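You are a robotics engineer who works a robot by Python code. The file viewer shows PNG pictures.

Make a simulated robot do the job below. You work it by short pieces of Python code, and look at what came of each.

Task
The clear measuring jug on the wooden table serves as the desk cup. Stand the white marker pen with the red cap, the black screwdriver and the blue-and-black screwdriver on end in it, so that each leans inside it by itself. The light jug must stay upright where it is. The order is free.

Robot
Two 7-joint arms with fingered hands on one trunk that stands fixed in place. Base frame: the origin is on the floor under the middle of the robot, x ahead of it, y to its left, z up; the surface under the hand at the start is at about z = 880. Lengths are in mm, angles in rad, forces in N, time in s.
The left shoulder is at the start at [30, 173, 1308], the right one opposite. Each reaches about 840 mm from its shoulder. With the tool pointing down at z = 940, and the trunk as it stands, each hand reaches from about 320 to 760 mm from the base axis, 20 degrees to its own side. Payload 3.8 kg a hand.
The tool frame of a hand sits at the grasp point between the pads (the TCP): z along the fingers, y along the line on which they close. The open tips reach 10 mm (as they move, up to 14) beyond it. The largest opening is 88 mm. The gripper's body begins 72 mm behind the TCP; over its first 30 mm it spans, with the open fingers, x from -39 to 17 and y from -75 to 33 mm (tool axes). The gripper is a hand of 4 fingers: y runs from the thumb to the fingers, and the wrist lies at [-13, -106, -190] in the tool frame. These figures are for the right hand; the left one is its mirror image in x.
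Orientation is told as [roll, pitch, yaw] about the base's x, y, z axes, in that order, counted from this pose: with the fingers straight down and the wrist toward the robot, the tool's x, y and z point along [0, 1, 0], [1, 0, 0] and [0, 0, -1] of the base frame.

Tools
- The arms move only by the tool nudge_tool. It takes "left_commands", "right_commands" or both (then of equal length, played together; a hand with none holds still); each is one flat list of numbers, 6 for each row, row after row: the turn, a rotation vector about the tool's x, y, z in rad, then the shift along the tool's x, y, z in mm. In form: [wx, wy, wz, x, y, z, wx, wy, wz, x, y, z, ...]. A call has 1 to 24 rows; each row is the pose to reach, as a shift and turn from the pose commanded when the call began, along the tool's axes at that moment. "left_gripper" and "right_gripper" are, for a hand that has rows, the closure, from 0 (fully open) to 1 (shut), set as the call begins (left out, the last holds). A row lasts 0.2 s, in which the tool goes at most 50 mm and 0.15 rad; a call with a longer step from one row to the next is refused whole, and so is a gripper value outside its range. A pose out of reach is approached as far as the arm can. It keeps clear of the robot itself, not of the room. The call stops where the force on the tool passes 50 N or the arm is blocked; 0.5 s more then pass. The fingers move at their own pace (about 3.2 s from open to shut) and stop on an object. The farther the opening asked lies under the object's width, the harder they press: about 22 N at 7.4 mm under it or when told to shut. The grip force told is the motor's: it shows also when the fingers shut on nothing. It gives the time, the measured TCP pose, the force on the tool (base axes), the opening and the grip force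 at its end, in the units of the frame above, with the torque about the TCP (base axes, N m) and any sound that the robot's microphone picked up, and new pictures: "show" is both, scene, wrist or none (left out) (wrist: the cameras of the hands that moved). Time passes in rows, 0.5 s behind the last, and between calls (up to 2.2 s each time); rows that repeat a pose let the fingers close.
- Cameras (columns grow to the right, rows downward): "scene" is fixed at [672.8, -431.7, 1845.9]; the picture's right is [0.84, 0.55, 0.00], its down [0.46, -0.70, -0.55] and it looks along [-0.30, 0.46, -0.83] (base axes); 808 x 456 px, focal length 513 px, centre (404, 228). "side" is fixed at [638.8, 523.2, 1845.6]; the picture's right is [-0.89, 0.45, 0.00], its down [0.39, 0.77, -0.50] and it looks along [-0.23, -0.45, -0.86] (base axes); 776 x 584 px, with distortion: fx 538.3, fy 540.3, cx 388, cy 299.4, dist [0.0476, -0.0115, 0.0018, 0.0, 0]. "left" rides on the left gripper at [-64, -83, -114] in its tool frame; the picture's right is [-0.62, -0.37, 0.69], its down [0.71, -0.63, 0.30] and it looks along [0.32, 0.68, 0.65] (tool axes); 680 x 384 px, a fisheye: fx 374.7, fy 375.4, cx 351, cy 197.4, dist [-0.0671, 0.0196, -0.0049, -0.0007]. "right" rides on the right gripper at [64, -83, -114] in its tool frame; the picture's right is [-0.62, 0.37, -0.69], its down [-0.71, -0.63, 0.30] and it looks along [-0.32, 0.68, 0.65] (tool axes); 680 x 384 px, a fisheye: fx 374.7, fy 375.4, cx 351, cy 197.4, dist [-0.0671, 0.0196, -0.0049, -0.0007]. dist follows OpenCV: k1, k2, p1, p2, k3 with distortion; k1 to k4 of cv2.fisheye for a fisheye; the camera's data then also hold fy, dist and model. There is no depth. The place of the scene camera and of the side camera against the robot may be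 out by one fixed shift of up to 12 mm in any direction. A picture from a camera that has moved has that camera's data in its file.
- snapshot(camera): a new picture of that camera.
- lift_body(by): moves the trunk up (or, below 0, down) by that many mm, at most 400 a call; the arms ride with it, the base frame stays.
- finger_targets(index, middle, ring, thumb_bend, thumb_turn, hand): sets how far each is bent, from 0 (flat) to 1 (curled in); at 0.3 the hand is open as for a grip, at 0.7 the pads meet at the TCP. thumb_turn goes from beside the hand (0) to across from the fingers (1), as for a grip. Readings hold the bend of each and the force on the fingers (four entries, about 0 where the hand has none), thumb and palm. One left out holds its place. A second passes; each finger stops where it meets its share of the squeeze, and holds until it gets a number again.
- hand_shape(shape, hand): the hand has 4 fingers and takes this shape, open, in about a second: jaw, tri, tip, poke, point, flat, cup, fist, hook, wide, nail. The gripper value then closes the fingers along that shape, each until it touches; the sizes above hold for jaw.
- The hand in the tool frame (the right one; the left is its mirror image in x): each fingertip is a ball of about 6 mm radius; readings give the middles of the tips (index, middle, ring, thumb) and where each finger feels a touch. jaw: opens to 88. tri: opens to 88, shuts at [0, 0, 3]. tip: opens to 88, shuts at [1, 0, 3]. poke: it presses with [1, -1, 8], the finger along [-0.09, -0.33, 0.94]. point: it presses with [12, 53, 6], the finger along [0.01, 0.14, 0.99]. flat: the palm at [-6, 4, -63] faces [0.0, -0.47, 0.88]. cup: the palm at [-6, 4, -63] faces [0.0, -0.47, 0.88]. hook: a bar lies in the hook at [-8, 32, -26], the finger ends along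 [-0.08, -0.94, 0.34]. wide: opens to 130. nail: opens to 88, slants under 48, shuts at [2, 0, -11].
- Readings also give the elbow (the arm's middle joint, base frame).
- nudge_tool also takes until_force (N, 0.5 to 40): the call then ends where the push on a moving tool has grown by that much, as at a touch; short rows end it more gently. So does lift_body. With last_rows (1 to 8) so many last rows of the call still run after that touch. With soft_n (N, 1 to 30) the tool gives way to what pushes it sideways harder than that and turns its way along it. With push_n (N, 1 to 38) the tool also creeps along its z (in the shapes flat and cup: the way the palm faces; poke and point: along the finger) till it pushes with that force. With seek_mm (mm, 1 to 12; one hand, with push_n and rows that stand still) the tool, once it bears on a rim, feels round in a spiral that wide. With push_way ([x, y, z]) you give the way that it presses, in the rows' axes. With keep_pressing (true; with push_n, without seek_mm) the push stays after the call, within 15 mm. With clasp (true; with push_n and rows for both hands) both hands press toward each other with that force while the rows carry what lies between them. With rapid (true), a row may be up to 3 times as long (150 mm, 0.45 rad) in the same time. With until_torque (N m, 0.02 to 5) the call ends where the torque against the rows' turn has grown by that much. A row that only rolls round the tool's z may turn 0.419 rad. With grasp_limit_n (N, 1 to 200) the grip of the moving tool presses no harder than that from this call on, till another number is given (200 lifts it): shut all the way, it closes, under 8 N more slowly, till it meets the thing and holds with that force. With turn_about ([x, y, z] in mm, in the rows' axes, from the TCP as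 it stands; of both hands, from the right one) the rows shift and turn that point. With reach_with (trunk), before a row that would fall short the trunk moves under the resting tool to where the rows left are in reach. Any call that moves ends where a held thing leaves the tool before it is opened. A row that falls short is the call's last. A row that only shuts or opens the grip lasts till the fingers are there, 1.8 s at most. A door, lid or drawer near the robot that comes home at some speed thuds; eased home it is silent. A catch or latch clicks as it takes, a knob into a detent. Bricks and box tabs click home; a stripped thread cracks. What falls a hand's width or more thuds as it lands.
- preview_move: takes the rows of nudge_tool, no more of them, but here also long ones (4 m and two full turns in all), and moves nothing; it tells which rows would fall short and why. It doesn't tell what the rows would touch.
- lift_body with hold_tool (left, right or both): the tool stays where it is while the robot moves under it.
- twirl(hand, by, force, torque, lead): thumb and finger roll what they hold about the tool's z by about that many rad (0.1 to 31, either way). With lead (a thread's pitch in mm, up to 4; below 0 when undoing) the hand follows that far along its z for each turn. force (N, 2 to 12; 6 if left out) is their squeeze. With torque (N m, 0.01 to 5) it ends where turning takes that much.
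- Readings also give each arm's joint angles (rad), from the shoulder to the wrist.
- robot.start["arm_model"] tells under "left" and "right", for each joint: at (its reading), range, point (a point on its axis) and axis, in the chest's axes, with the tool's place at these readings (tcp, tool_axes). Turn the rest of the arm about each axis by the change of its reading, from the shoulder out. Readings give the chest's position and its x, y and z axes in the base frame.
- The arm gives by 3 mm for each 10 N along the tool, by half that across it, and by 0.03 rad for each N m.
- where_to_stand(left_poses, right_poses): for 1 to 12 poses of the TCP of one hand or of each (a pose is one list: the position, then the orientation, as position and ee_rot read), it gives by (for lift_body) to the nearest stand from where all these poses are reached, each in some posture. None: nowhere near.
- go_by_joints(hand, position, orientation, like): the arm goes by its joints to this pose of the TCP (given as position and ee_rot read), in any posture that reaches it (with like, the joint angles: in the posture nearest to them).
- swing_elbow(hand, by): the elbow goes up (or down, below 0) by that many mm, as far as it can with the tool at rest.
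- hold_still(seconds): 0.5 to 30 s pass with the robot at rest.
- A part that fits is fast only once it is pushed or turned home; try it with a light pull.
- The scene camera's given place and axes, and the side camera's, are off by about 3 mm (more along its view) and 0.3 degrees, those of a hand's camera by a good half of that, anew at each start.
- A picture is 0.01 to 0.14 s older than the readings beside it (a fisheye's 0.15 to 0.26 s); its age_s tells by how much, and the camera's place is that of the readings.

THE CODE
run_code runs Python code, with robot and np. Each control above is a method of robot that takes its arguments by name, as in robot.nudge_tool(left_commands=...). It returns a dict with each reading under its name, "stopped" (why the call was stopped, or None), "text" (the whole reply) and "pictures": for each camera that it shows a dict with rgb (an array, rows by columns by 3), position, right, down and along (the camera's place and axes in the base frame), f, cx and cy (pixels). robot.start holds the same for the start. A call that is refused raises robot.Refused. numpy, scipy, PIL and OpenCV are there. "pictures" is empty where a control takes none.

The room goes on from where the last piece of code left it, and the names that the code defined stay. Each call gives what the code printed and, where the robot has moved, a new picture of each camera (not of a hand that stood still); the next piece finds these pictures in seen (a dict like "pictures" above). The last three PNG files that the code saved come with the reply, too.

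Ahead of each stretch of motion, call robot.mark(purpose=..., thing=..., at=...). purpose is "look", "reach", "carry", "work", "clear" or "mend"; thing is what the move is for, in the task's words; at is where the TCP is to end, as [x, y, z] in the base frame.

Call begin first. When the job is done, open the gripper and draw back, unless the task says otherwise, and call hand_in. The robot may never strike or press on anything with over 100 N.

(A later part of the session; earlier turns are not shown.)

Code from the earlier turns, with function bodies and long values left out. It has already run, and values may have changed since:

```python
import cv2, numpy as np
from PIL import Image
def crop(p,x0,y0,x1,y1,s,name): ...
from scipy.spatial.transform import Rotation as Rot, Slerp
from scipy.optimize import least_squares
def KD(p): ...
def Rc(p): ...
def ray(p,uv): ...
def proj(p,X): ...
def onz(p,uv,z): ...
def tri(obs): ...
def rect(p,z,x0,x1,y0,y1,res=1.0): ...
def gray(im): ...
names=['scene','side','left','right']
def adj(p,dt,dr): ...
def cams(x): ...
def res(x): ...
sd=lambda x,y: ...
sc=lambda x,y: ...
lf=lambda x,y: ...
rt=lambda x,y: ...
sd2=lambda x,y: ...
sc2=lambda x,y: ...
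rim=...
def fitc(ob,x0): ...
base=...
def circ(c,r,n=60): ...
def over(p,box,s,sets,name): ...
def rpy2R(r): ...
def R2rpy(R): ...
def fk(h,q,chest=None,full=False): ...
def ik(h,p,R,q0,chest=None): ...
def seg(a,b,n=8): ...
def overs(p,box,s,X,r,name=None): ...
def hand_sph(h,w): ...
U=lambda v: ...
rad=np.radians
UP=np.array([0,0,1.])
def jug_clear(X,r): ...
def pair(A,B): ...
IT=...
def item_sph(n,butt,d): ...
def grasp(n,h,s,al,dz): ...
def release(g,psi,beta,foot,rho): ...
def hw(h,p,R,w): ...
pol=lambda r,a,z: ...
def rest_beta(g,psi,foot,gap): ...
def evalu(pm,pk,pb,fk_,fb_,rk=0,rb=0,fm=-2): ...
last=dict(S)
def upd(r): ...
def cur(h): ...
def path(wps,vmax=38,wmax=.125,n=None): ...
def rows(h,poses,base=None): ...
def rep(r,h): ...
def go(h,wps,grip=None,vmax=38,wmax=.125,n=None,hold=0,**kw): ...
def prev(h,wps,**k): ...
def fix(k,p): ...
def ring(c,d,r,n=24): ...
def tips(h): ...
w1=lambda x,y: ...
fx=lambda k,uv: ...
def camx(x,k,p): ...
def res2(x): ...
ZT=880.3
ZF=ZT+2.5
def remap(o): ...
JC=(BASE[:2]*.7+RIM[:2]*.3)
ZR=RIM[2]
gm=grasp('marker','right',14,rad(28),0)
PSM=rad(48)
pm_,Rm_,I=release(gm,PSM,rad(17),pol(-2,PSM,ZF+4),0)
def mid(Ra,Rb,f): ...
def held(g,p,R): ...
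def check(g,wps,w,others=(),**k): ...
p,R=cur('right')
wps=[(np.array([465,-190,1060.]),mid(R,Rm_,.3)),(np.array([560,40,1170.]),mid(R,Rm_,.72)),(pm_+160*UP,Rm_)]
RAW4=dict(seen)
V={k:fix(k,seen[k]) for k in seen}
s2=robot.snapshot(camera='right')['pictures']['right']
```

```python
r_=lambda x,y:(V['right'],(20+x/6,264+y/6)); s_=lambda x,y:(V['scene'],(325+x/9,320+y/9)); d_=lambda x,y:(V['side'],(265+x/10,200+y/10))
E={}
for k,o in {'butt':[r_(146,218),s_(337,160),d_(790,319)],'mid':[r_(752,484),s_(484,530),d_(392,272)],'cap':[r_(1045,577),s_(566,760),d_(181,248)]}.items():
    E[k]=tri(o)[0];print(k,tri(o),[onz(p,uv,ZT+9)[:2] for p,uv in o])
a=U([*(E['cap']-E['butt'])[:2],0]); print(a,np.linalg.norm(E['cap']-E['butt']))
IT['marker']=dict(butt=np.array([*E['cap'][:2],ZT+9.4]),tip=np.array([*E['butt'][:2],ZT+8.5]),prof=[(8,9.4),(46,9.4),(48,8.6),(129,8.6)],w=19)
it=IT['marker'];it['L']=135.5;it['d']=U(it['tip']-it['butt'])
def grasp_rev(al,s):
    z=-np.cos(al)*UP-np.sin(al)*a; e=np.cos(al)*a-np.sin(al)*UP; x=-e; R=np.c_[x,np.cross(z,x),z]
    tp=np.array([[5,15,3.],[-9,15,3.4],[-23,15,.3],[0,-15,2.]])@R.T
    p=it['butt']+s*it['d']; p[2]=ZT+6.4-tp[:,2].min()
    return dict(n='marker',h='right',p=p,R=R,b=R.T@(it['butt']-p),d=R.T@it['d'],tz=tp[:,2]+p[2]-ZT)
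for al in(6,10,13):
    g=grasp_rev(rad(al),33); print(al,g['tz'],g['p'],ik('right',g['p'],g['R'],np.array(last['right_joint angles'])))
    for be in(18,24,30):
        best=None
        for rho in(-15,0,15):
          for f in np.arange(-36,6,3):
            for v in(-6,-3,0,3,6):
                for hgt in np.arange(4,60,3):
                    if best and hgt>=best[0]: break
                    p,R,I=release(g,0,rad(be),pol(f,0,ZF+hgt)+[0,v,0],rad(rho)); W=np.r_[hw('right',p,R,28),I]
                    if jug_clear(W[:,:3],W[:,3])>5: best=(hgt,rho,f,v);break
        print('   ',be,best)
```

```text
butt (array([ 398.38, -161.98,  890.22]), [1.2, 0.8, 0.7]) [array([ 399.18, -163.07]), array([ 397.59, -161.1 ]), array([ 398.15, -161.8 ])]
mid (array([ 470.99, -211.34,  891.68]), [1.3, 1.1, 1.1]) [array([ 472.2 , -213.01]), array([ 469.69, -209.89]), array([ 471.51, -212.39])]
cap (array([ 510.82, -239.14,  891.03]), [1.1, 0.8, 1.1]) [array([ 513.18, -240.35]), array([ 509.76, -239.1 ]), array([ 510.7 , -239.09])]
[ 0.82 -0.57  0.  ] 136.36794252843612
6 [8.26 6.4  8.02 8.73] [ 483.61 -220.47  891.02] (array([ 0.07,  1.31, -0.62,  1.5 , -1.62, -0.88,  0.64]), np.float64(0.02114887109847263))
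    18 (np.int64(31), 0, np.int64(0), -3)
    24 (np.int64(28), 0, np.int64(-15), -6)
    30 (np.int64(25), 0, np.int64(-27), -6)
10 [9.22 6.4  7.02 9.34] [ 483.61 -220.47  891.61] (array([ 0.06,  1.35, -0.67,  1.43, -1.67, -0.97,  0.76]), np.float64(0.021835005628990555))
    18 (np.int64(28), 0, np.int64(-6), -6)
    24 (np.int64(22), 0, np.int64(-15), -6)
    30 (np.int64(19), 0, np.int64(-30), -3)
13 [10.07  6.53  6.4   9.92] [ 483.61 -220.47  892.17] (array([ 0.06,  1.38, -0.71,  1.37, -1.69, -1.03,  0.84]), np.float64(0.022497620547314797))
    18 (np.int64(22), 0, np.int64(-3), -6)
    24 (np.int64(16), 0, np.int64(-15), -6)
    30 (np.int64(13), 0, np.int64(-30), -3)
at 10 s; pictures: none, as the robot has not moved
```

```python
gm=grasp_rev(rad(8),33); print(gm['tz'],gm['p'])
robot.mark(purpose='mend',thing='white marker pen with the red cap',at=[float(x) for x in gm['p']])
r=go('right',[(gm['p']+25*UP,gm['R'])],grip=0.52,vmax=28)
V={k:fix(k,robot.snapshot(camera=k)['pictures'][k]) for k in('right','scene')}
it=IT['marker']
sets=[ring(it['butt'],it['d'],7),ring(it['butt']+48*it['d'],it['d'],9.2),ring(it['tip'],it['d'],8.5),tips('right')]
over(V['right'],(100,80,420,384),3,sets,'a.png');over(V['scene'],(325,320,435,430),8,sets,'b.png')
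```

```text
[8.74 6.4  7.52 9.04] [ 483.61 -220.47  891.32]
t 12.2 stopped None chest [0.2, 1.1, 1307.7]
   right_position [483.7, -219.2, 916.8]
   right_ee_rot [0.139, 0.002, 0.973]
   right_contact_force [-0.4, -0.3, 1.0]
   right_ft_torque [0.01, -0.01, -0.04]
   right_gripper_width 41.1
   right_grasp_force 0.0
   right_shape jaw
   right_bend [0.51, 0.5, 0.51, 0.51, 1.0]
   right_finger forces [0.1, 0.0, 0.0, 0.0, 0.0, 0.0]
   right_fingertips [[4.9, 27.9, 2.8], [-8.8, 26.8, 4.6], [-23.1, 26.7, 0.0], [0.3, -27.4, 3.7]]
   right_joint angles [0.333, 1.138, -0.195, 1.527, -2.108, -0.609, 0.859]
   right_elbow [315.8, -311.4, 1371.1]
at 12 s; pictures: scene, right, side, a.png, b.png
```

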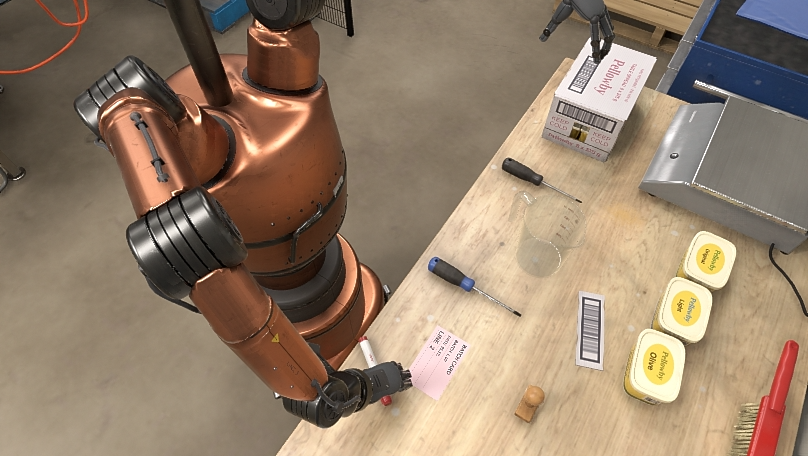

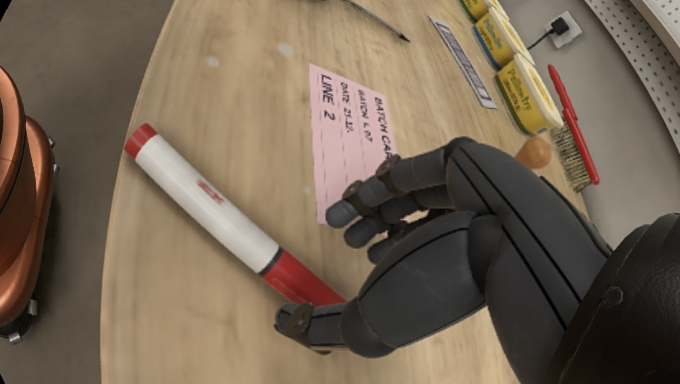

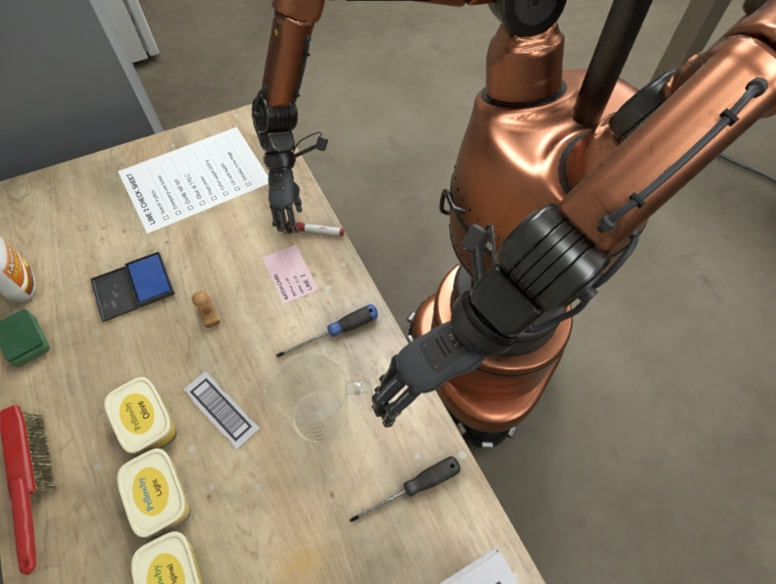

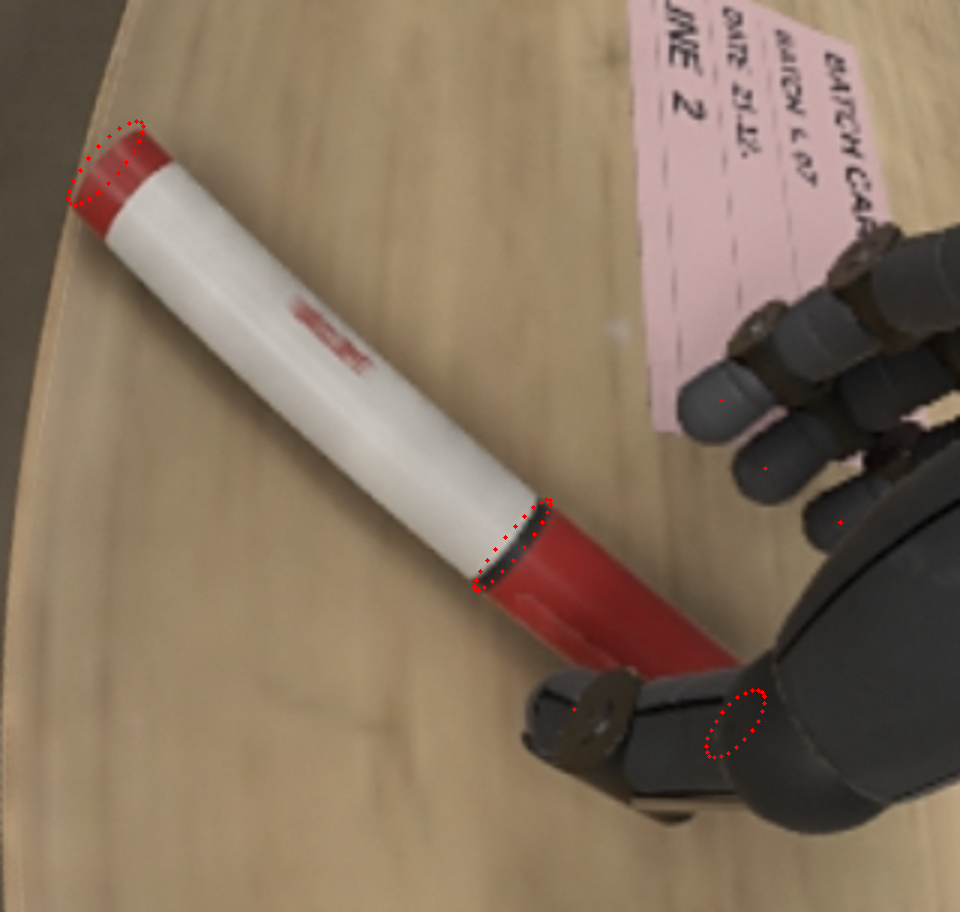

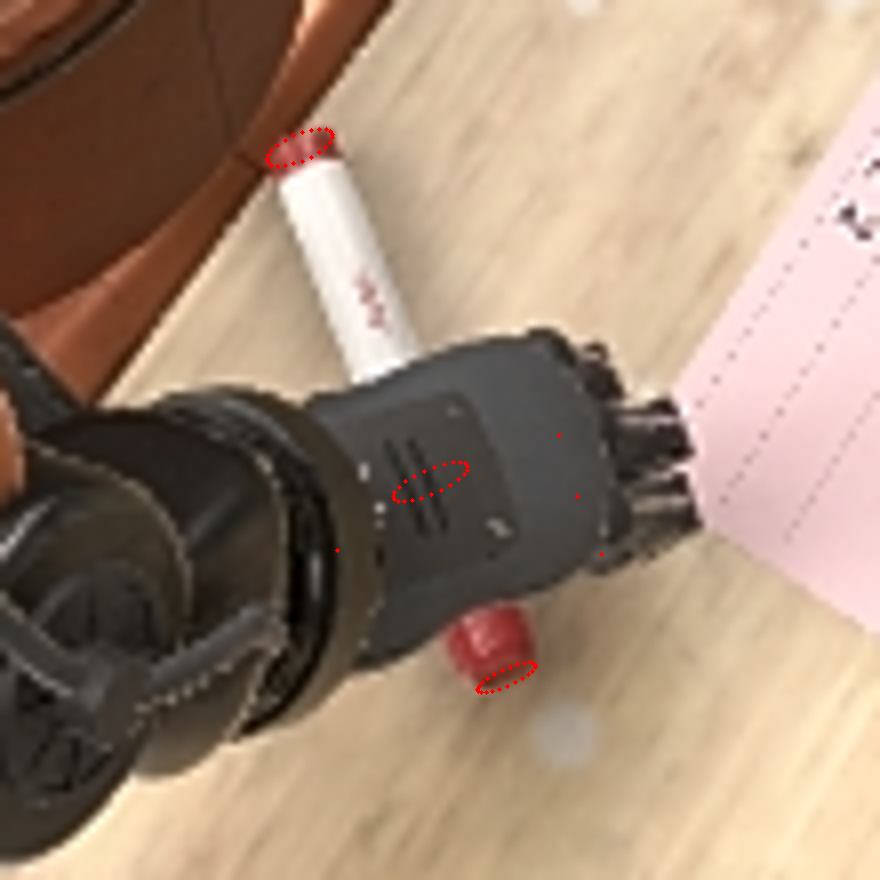

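```python
gm=grasp_rev(rad(8),33.5)
r=go('right',[(gm['p']-0.3*UP,gm['R'])],vmax=9,until_force=3)
print(gm['p'],tips('right'))
if abs(cur('right')[0][2]-gm['p'][2])<2:
    r=upd(robot.nudge_tool(right_commands=[0.]*12,right_gripper=1.0,grasp_limit_n=16)); rep(r,'right'); print(tips('right'))
```

```text
t 13.7 stopped None chest [-0.1, 0.9, 1307.7]
   right_position [482.5, -221.3, 891.3]
   right_ee_rot [0.139, 0.001, 0.963]
   right_contact_force [0.8, -0.2, 2.9]
   right_ft_torque [0.03, -0.08, -0.03]
   right_gripper_width 41.1
   right_grasp_force 0.1
   right_shape jaw
   right_bend [0.51, 0.51, 0.51, 0.51, 1.0]
   right_finger forces [0.0, 2.3, 0.1, 0.1, 0.0, 0.0]
   right_fingertips [[4.9, 27.9, 2.8], [-8.7, 27.1, 3.0], [-23.1, 26.7, 0.0], [0.3, -27.4, 3.7]]
   right_touch [None, [-13.1, 26.2, 9.7], None, None]
   right_joint angles [0.361, 1.204, -0.188, 1.471, -2.087, -0.602, 0.829]
   right_elbow [319.9, -312.1, 1348.2]
[ 483.2  -220.19  891.32] [[ 494.13 -195.41  889.18]
 [ 504.71 -203.74  887.1 ]
 [ 516.53 -212.45  888.07]
 [ 466.19 -243.33  887.7 ]]
t 15.9 stopped None chest [-0.1, 0.9, 1307.7]
   right_position [483.3, -221.5, 890.7]
   right_ee_rot [0.139, 0.001, 0.965]
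   right_contact_force [0.1, 0.5, 1.4]
   right_mean force [0.24, 0.41, 1.94]
   right_ft_torque [0.03, 0.02, 0.01]
   right_gripper_width 11.0
   right_grasp_force 16.1
   right_shape jaw
   right_bend [0.64, 0.66, 0.67, 0.64, 1.0]
   right_finger forces [9.2, 5.3, 1.8, 0.0, 15.5, 0.0]
   right_fingertips [[4.8, 11.5, 2.5], [-9.2, 10.8, 3.2], [-23.0, 10.1, -0.4], [1.2, -12.9, 1.7]]
   right_touch [[5.3, 9.2, 2.6], [-10.2, 6.9, 3.3], [-21.3, 5.9, -0.6], [1.1, -9.6, 2.0]]
   right_joint angles [0.361, 1.206, -0.188, 1.47, -2.087, -0.602, 0.829]
   right_elbow [318.7, -312.1, 1346.4]
[[ 485.65 -209.14  888.88]
 [ 496.57 -217.56  886.25]
 [ 507.82 -226.2   887.9 ]
 [ 474.78 -231.29  889.2 ]]
at 16 s; pictures: scene, right, side
```

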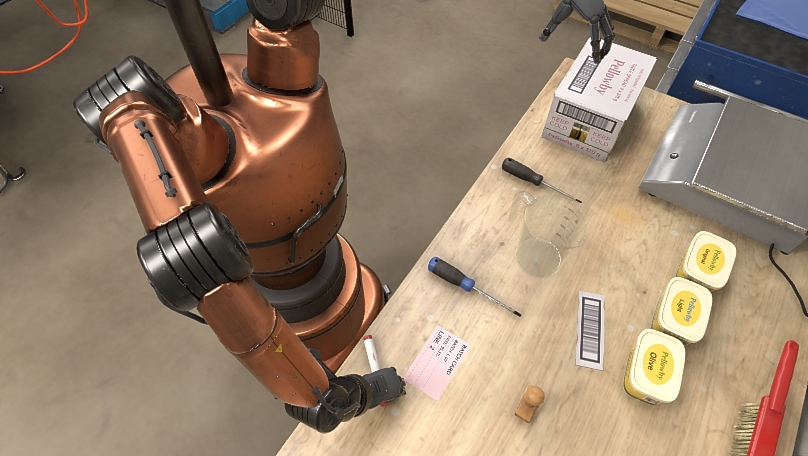

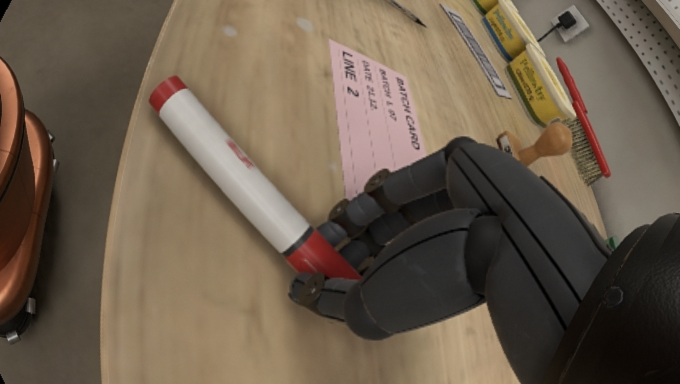

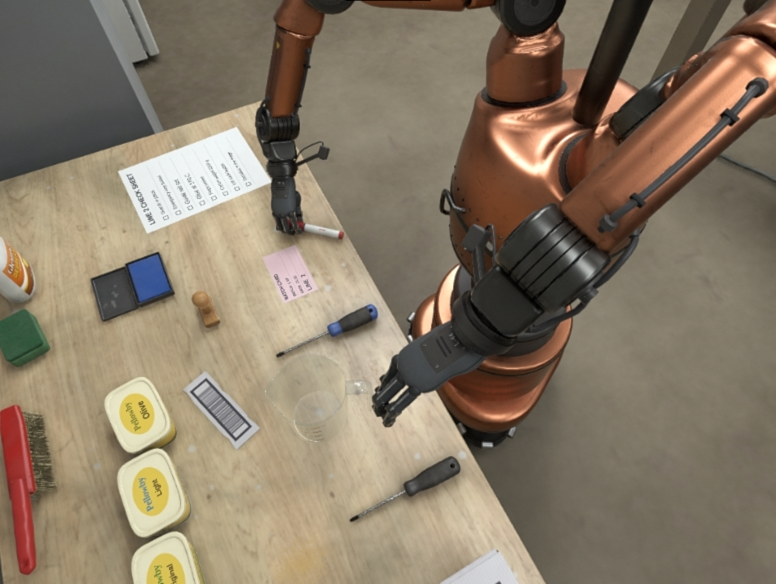

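```python
RAW5=dict(seen)
pm_,Rm_,_=release(gm,0,rad(20),pol(-5,0,ZF+25),0)
robot.mark(purpose='carry',thing='white marker pen with the red cap',at=[float(x) for x in pm_])
p,R=cur('right')
r=go('right',[(p+[1,0,14],R),(p+[10,8,45],R)],vmax=15)
s2=robot.snapshot(camera='right')['pictures']['right']
Image.fromarray(np.hstack([RAW5['right']['rgb'][50:340,120:400],s2['rgb'][50:340,120:400]]).astype(np.uint8)).resize((1680,870),Image.BICUBIC).save('a.png')
```

```text
t 17.3 stopped None chest [0.1, 0.8, 1307.7]
   right_position [493.8, -213.4, 934.8]
   right_ee_rot [0.139, 0.003, 0.963]
   right_contact_force [-0.4, 1.1, 0.0]
   right_ft_torque [-0.02, -0.01, 0.02]
   right_gripper_width 11.0
   right_grasp_force 15.8
   right_shape jaw
   right_bend [0.64, 0.66, 0.67, 0.64, 1.0]
   right_finger forces [9.2, 4.1, 1.9, 0.1, 15.3, 0.1]
   right_fingertips [[4.8, 11.5, 2.5], [-9.2, 10.8, 3.2], [-23.0, 10.1, -0.4], [0.9, -12.9, 3.4]]
   right_touch [[5.0, 9.3, 3.1], [-8.8, 7.0, 1.4], [-22.1, 5.3, 0.2], [1.3, -9.7, 2.1]]
   right_joint angles [0.286, 1.107, -0.22, 1.538, -2.098, -0.621, 0.901]
   right_elbow [317.7, -299.6, 1383.8]
at 17 s; pictures: scene, right, side, a.png
```

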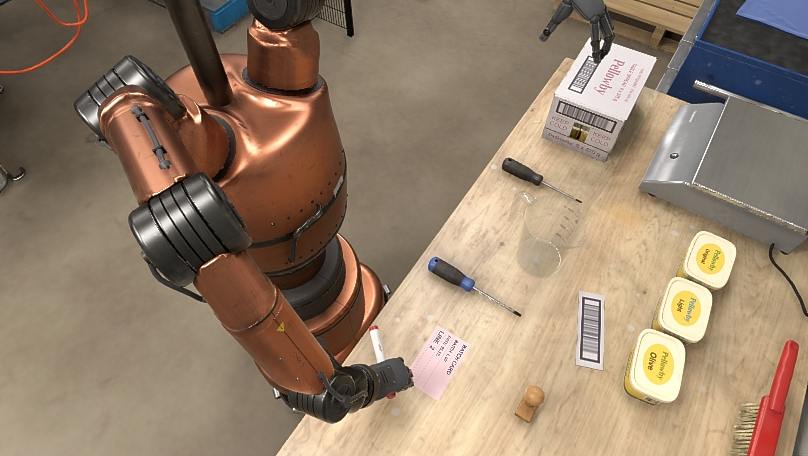

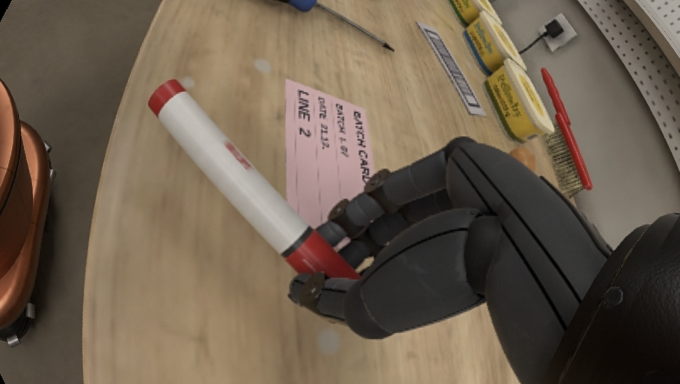

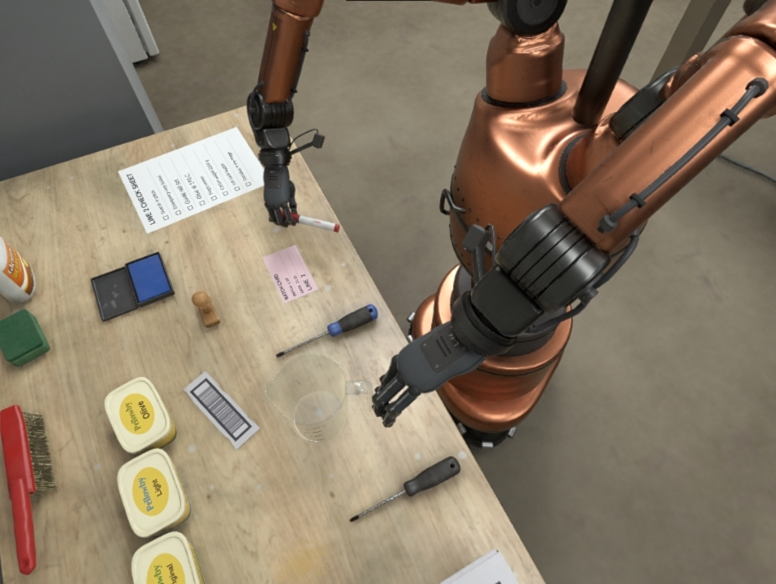

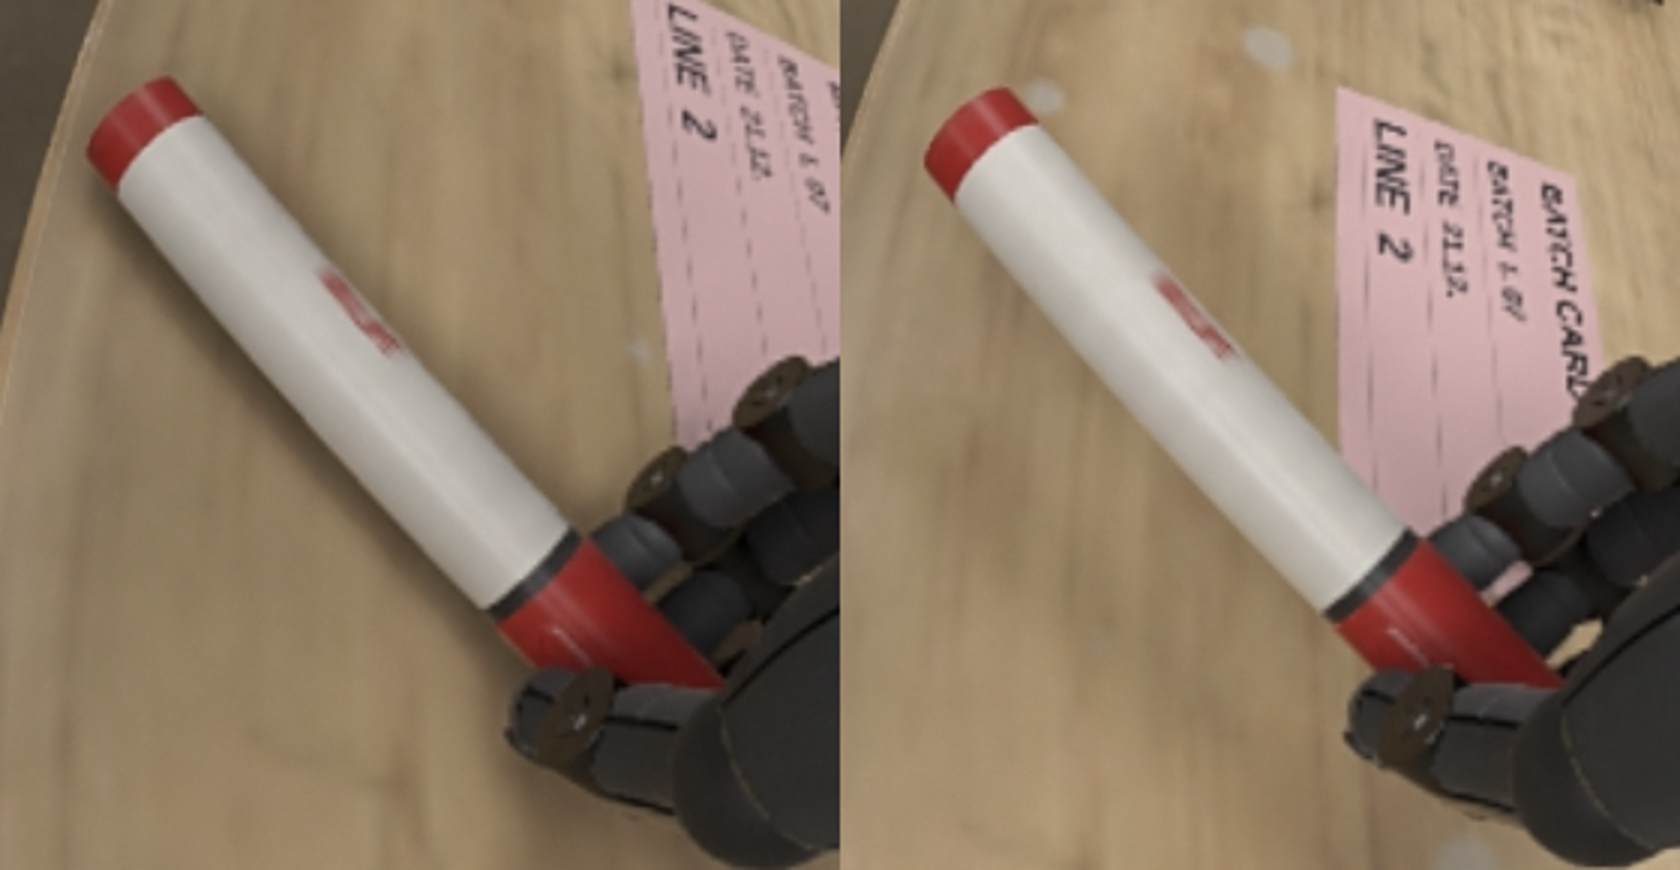

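```python
V={k:fix(k,robot.snapshot(camera=k)['pictures'][k]) for k in('right','scene','side')}
tp=tri([(V['right'],(120+(966-840)/3,50+124/3)),(V['scene'],(373.7,326)),(V['side'],(339.5,228.3))])
md=tri([(V['right'],(120+(1373-840)/3,50+577/3)),(V['side'],(298.5,219.5))])
print(tp,md,np.linalg.norm(tp[0]-md[0]))
p,R=cur('right'); tt=R.T@(tp[0]-p); mt=R.T@(md[0]-p); print(tt,mt)
gm['d']=U(tt-np.array([0,-0.7,1.8])); gm['b']=tt-135.5*gm['d']; print(gm['d'],gm['b'])
PSM=rad(10); lat=np.array([-np.sin(PSM),np.cos(PSM),0])
for be in(17,20,23,26):
    best=None
    for rho in(-10,0,10):
      for f in np.arange(-24,6,2):
        for v in(-8,-6,-4,-2,0):
            for hgt in np.arange(10,50,1):
                if best and hgt>=best[0]: break
                p,R,I=release(gm,PSM,rad(be),pol(f,PSM,ZF+hgt)+v*lat,rad(rho)); W=np.r_[hw('right',p,R,27),I]
                if jug_clear(W[:,:3],W[:,3])>5: best=(int(hgt),rho,int(f),v);break
    print('   ',be,best)
pm_,Rm_,I=release(gm,PSM,rad(20),pol(-6,PSM,ZF+26)-5*lat,0)
p,R=cur('right')
wps=[(np.array([520,-160,1040.]),mid(R,Rm_,.33)),(np.array([585,50,1140.]),mid(R,Rm_,.85)),(pm_+137*UP,Rm_)]
check(gm,wps,17,vmax=34,wmax=.11); prev('right',wps+[(pm_,Rm_)],vmax=34,wmax=.11);
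```

```text
(array([ 414.27, -143.6 ,  931.45]), [1.3, 1.0, 0.7]) (array([ 481.94, -202.72,  932.45]), [0.4, 0.4]) 89.87063932405287
[103.67  11.89  17.86] [15.35  2.    4.52]
[0.98 0.12 0.15] [-29.28  -4.26  -2.73]
    17 (25, 0, 0, -6)
    20 (22, 0, -6, -6)
    23 (20, 0, -12, -6)
    26 (18, 0, -20, -6)
[ 496.17 -210.32  948.21] low 932 tilt 87 item-jug 328.2 hand-jug 328.5 hands 577 []
[ 501.33 -201.52  974.17] low 950 tilt 82 item-jug 322.1 hand-jug 316.6 hands 553 []
[ 507.04 -189.78  998.51] low 966 tilt 77 item-jug 313.1 hand-jug 302.3 hands 528 []
[ 513.28 -175.72 1020.65] low 980 tilt 72 item-jug 301.7 hand-jug 287.6 hands 503 []
[ 520.   -159.99 1040.01] low 991 tilt 67 item-jug 288.3 hand-jug 272.6 hands 480 []
[ 527.5  -140.14 1058.46] low 1002 tilt 62 item-jug 270.3 hand-jug 254.9 hands 455 []
[ 535.74 -114.8  1077.02] low 1013 tilt 57 item-jug 247.2 hand-jug 233.8 hands 426 []
[ 544.11  -87.03 1093.86] low 1023 tilt 52 item-jug 221.9 hand-jug 212.2 hands 397 []
[ 552.53  -58.11 1108.6 ] low 1032 tilt 47 item-jug 195.8 hand-jug 191.5 hands 367 []
[ 561.17  -28.25 1121.18] low 1039 tilt 42 item-jug 168.8 hand-jug 171.9 hands 339 []
[ 570.19    2.43 1131.26] low 1044 tilt 38 item-jug 140.8 hand-jug 152.4 hands 312 []
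[ 579.79   33.8  1138.14] low 1046 tilt 33 item-jug 111.1 hand-jug 133.6 hands 282 []
[ 590.12   65.44 1141.08] low 1046 tilt 29 item-jug 80.3 hand-jug 117.1 hands 252 []
[ 600.89   97.15 1143.02] low 1046 tilt 27 item-jug 50.4 hand-jug 107.0 hands 222 []
[ 611.92  128.79 1144.52] low 1046 tilt 24 item-jug 25.8 hand-jug 105.3 hands 193 []
[ 623.15  160.38 1145.49] low 1045 tilt 22 item-jug 23.2 hand-jug 110.4 hands 164 []
[ 631.68  184.04 1145.84] low 1045 tilt 21 item-jug 39.2 hand-jug 111.0 hands 145 []
[ 635.68  195.08 1145.88] low 1044 tilt 20 item-jug 48.8 hand-jug 109.1 hands 136 []
22
every row is in reach
right fingertips at the last pose, as now bent (base frame): [[631.0, 207.0, 1004.0], [638.0, 209.0, 1017.0], [642.0, 210.0, 1030.0], [639.0, 183.0, 1010.0]]
at 17 s; pictures: scene, side
```

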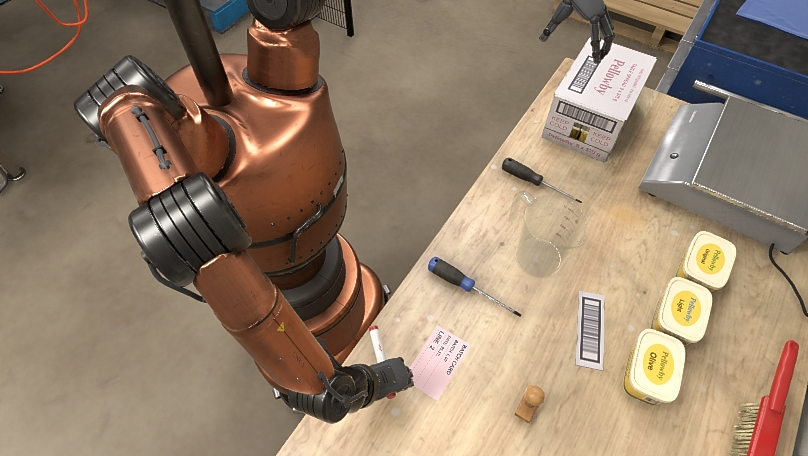

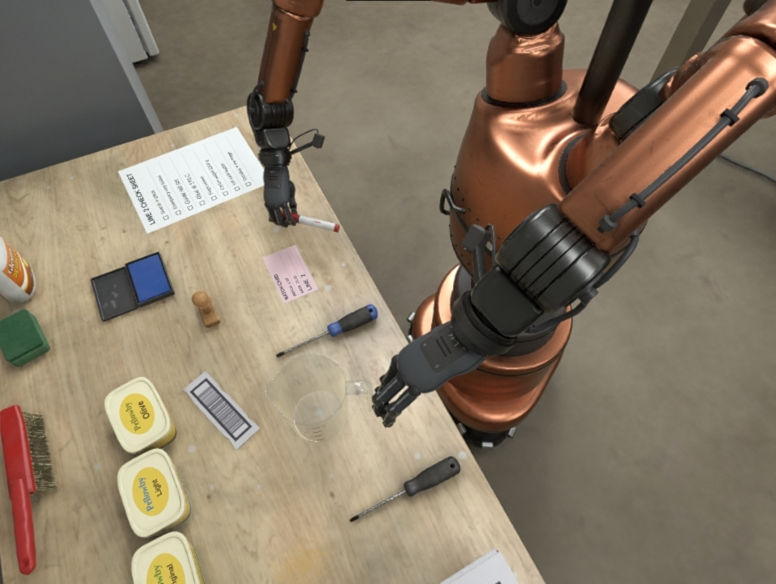

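```python
pm_,Rm_,I=release(gm,PSM,rad(20),pol(-6,PSM,ZF+22)-5*lat,0)
robot.mark(purpose='carry',thing='white marker pen with the red cap',at=[float(x) for x in pm_])
wps2=wps[:2]+[(pm_+[-4,-12,139],Rm_),(pm_+105*UP,Rm_),(pm_+30*UP,Rm_)]
r=go('right',wps2,vmax=32,wmax=.11)
V={k:fix(k,robot.snapshot(camera=k)['pictures'][k]) for k in names}
p,R=cur('right');W=np.r_[hw('right',p,R,12)[:78],held(gm,p,R)[::6]]
overs(V['side'],(255,270,425,450),5,W[:,:3],W[:,3],'a.png');overs(V['left'],(500,40,680,250),5,W[:,:3],W[:,3],'b.png')
over(V['right'],(0,0,680,384),2,[circ([*JC,ZR],57,120),circ([*JC,ZF],46)],'c.png')
```

```text
t 22.7 stopped None chest [0.1, 1.0, 1307.6]
   right_position [634.1, 196.1, 1037.2]
   right_ee_rot [-1.065, 0.1, 1.805]
   right_contact_force [0.2, 0.1, -1.1]
   right_ft_torque [-0.03, -0.02, -0.01]
   right_gripper_width 11.1
   right_grasp_force 15.9
   right_shape jaw
   right_bend [0.65, 0.66, 0.67, 0.64, 1.0]
   right_finger forces [9.3, 4.2, 2.4, 0.0, 16.1, 0.0]
   right_fingertips [[4.7, 12.3, 2.9], [-9.2, 10.8, 3.2], [-23.0, 10.1, -0.4], [-0.2, -14.3, 2.7]]
   right_touch [[5.1, 7.6, 3.4], [-7.4, 7.1, 3.9], [-22.6, 6.0, -0.3], [0.4, -9.9, 2.2]]
   right_joint angles [0.159, 1.689, 0.946, 1.208, -2.543, 0.253, -0.34]
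   right_elbow [348.0, -175.0, 1244.7]
at 23 s; pictures: scene, right, side, a.png, b.png, c.png
```

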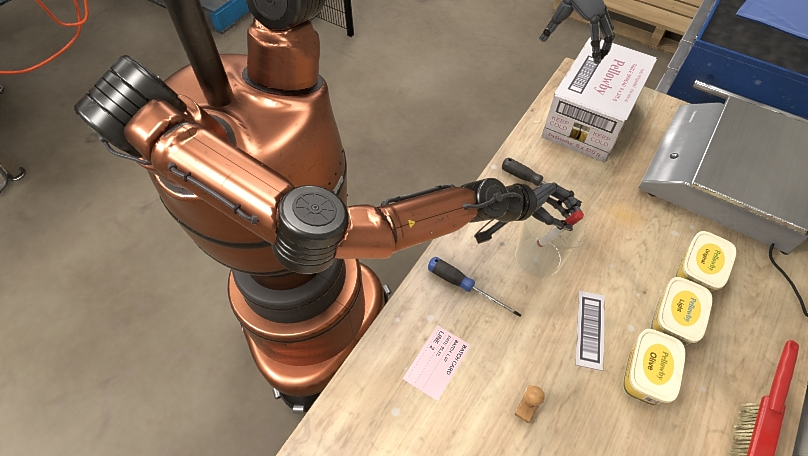

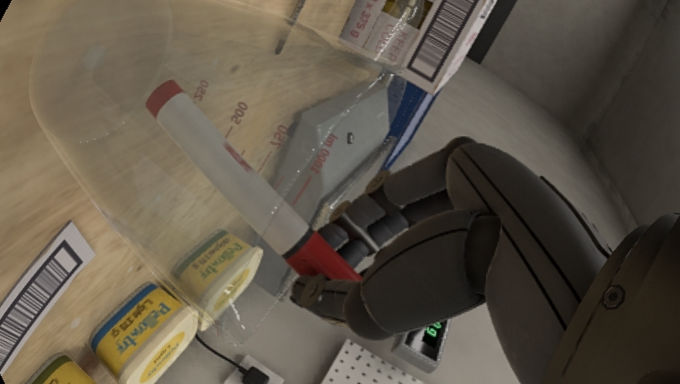

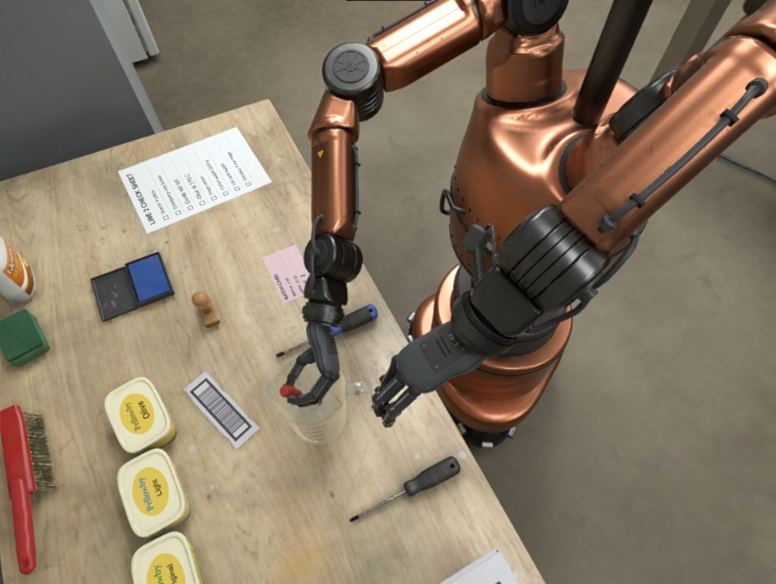

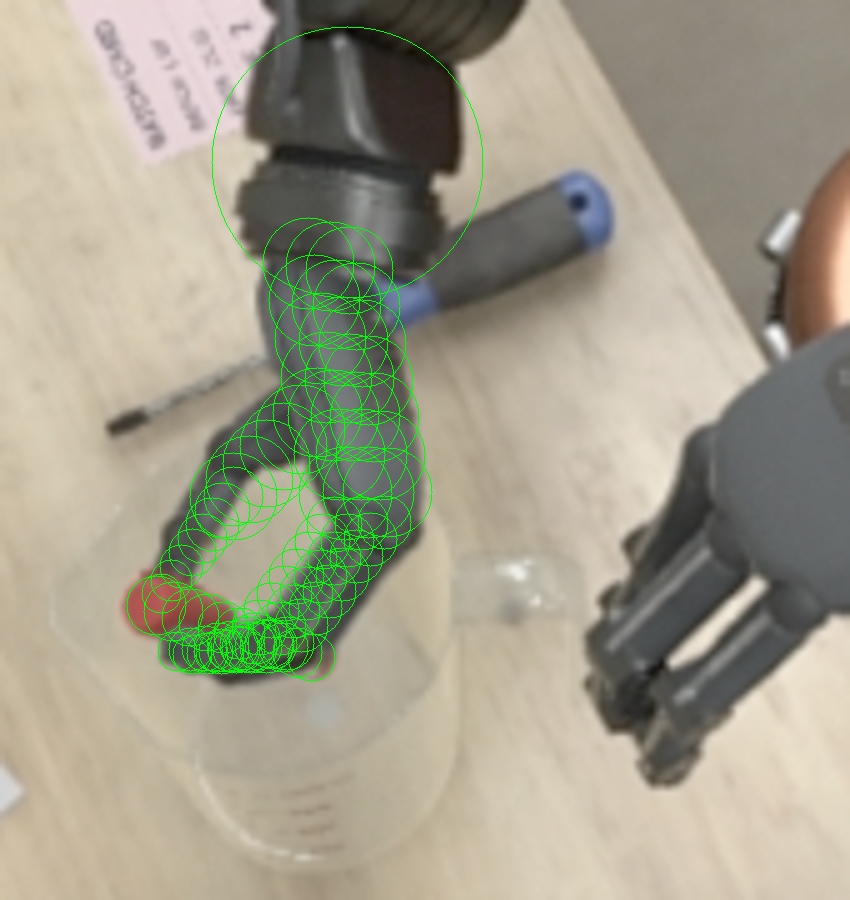

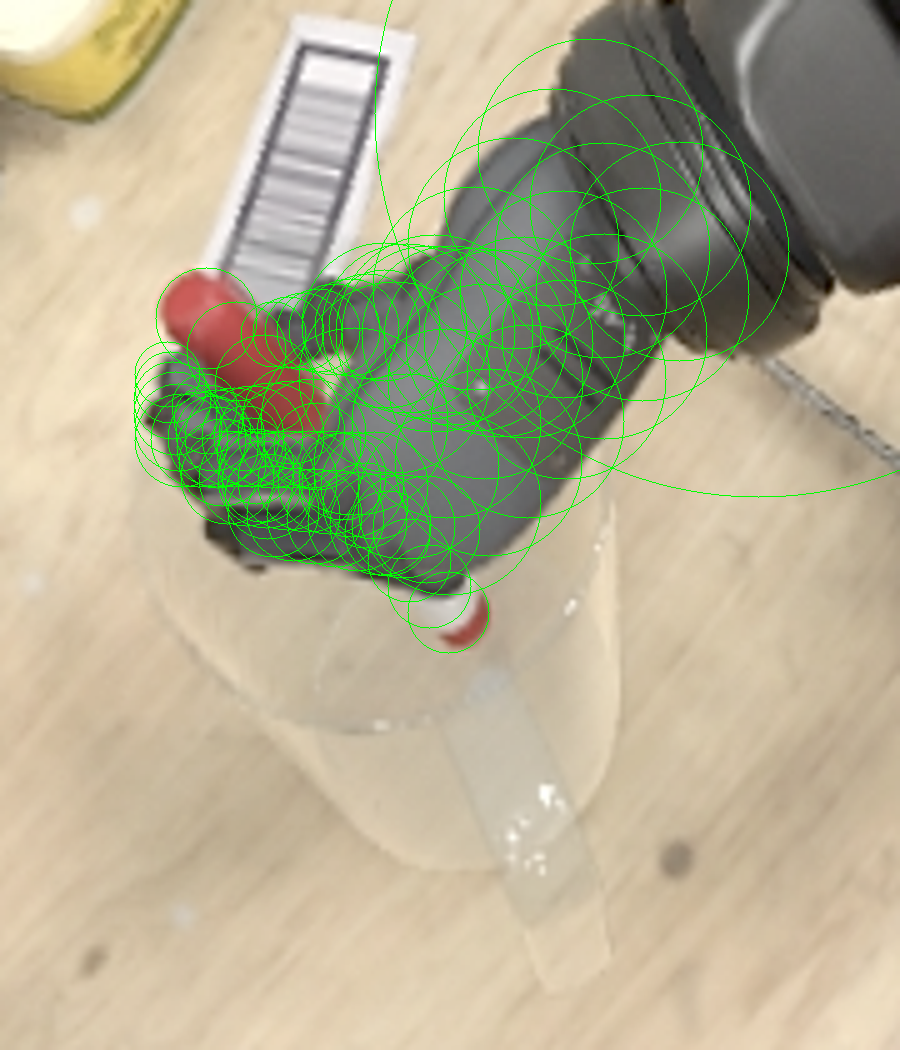

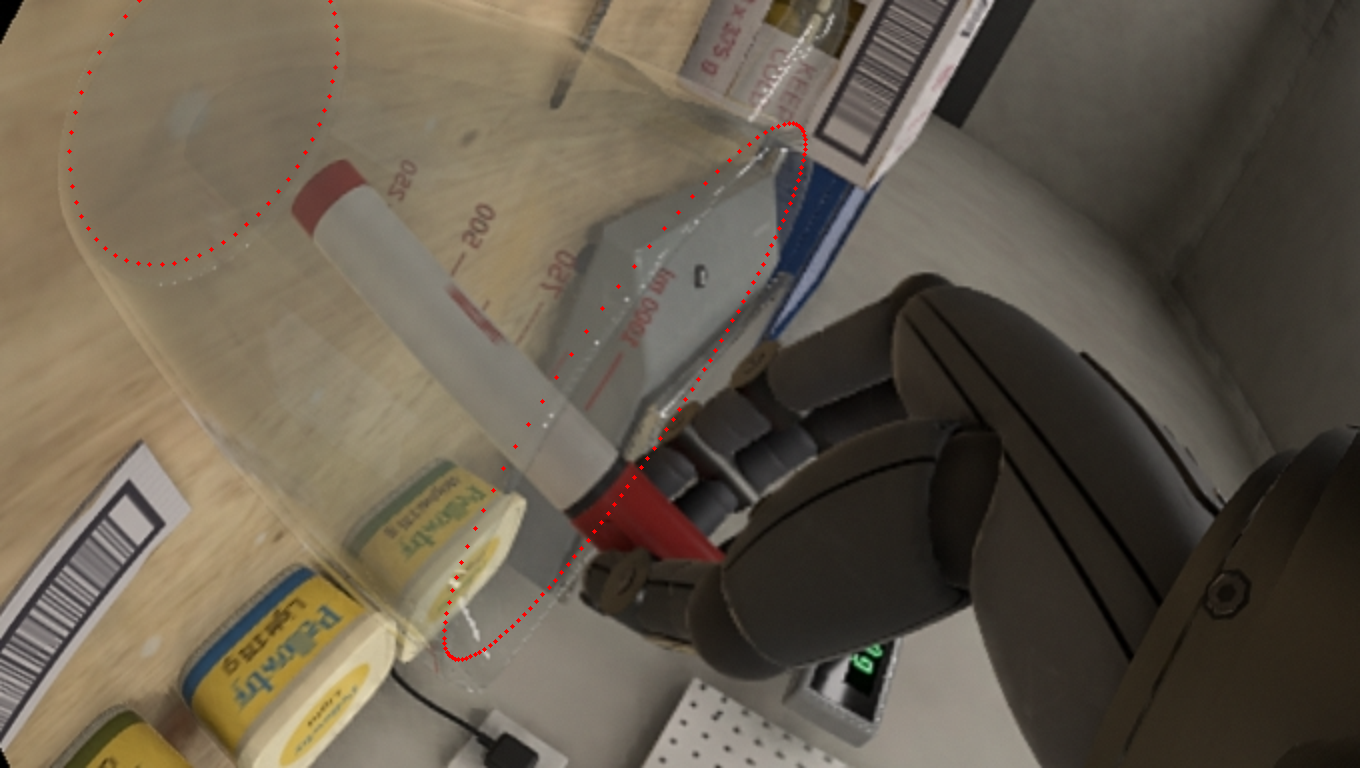

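```python
V6=dict(V)
rim6=[(V6['right'],(x/2,y/2)) for x,y in[(785,148),(700,220),(627,298),(597,343),(548,420),(812,170),(780,278),(665,412)]]
base6=[(V6['right'],(x/2,y/2)) for x,y in[(60,160),(72,80),(105,10),(170,283),(247,245),(345,60)]]
def ce(ob,c,r):
    X=circ(c,r,720); return [np.linalg.norm(proj(p,X)-uv,axis=1).min() for p,uv in ob]
rimall=remap(rim)+rim6*2; baseall=remap(base)+base6
s=least_squares(lambda x:ce(rimall,x[:3],x[3]),[*JC,ZR+1,57.5],loss='soft_l1',diff_step=1e-4);print(s.x,s.fun[-8:]); RIM=s.x
s=least_squares(lambda x:ce(baseall,x[:3],x[3]),[*JC,ZF+1,47.5],loss='soft_l1',diff_step=1e-4);print(s.x,s.fun[-6:])
s=least_squares(lambda x:ce(rim6,x[:3],58.),[*JC,ZR+1],loss='soft_l1',diff_step=1e-4);print(s.x,s.fun)
over(V6['right'],(0,0,460,384),3,[circ(RIM,RIM[3],120)],'c.png')
crop(V6['scene'],490,160,610,290,8,'a.png')
```

```text
[ 607.58  194.88 1026.14   58.31] [6.71 3.43 1.03 0.6  0.27 0.13 6.37 9.49]
[605.51 193.67 884.09  49.05] [0.49 1.2  4.06 5.41 4.82 0.15]
[ 607.15  194.88 1026.17] [6.81 3.41 1.18 1.07 0.62 0.15 6.37 9.44]
at 23 s; pictures: c.png, a.png
```

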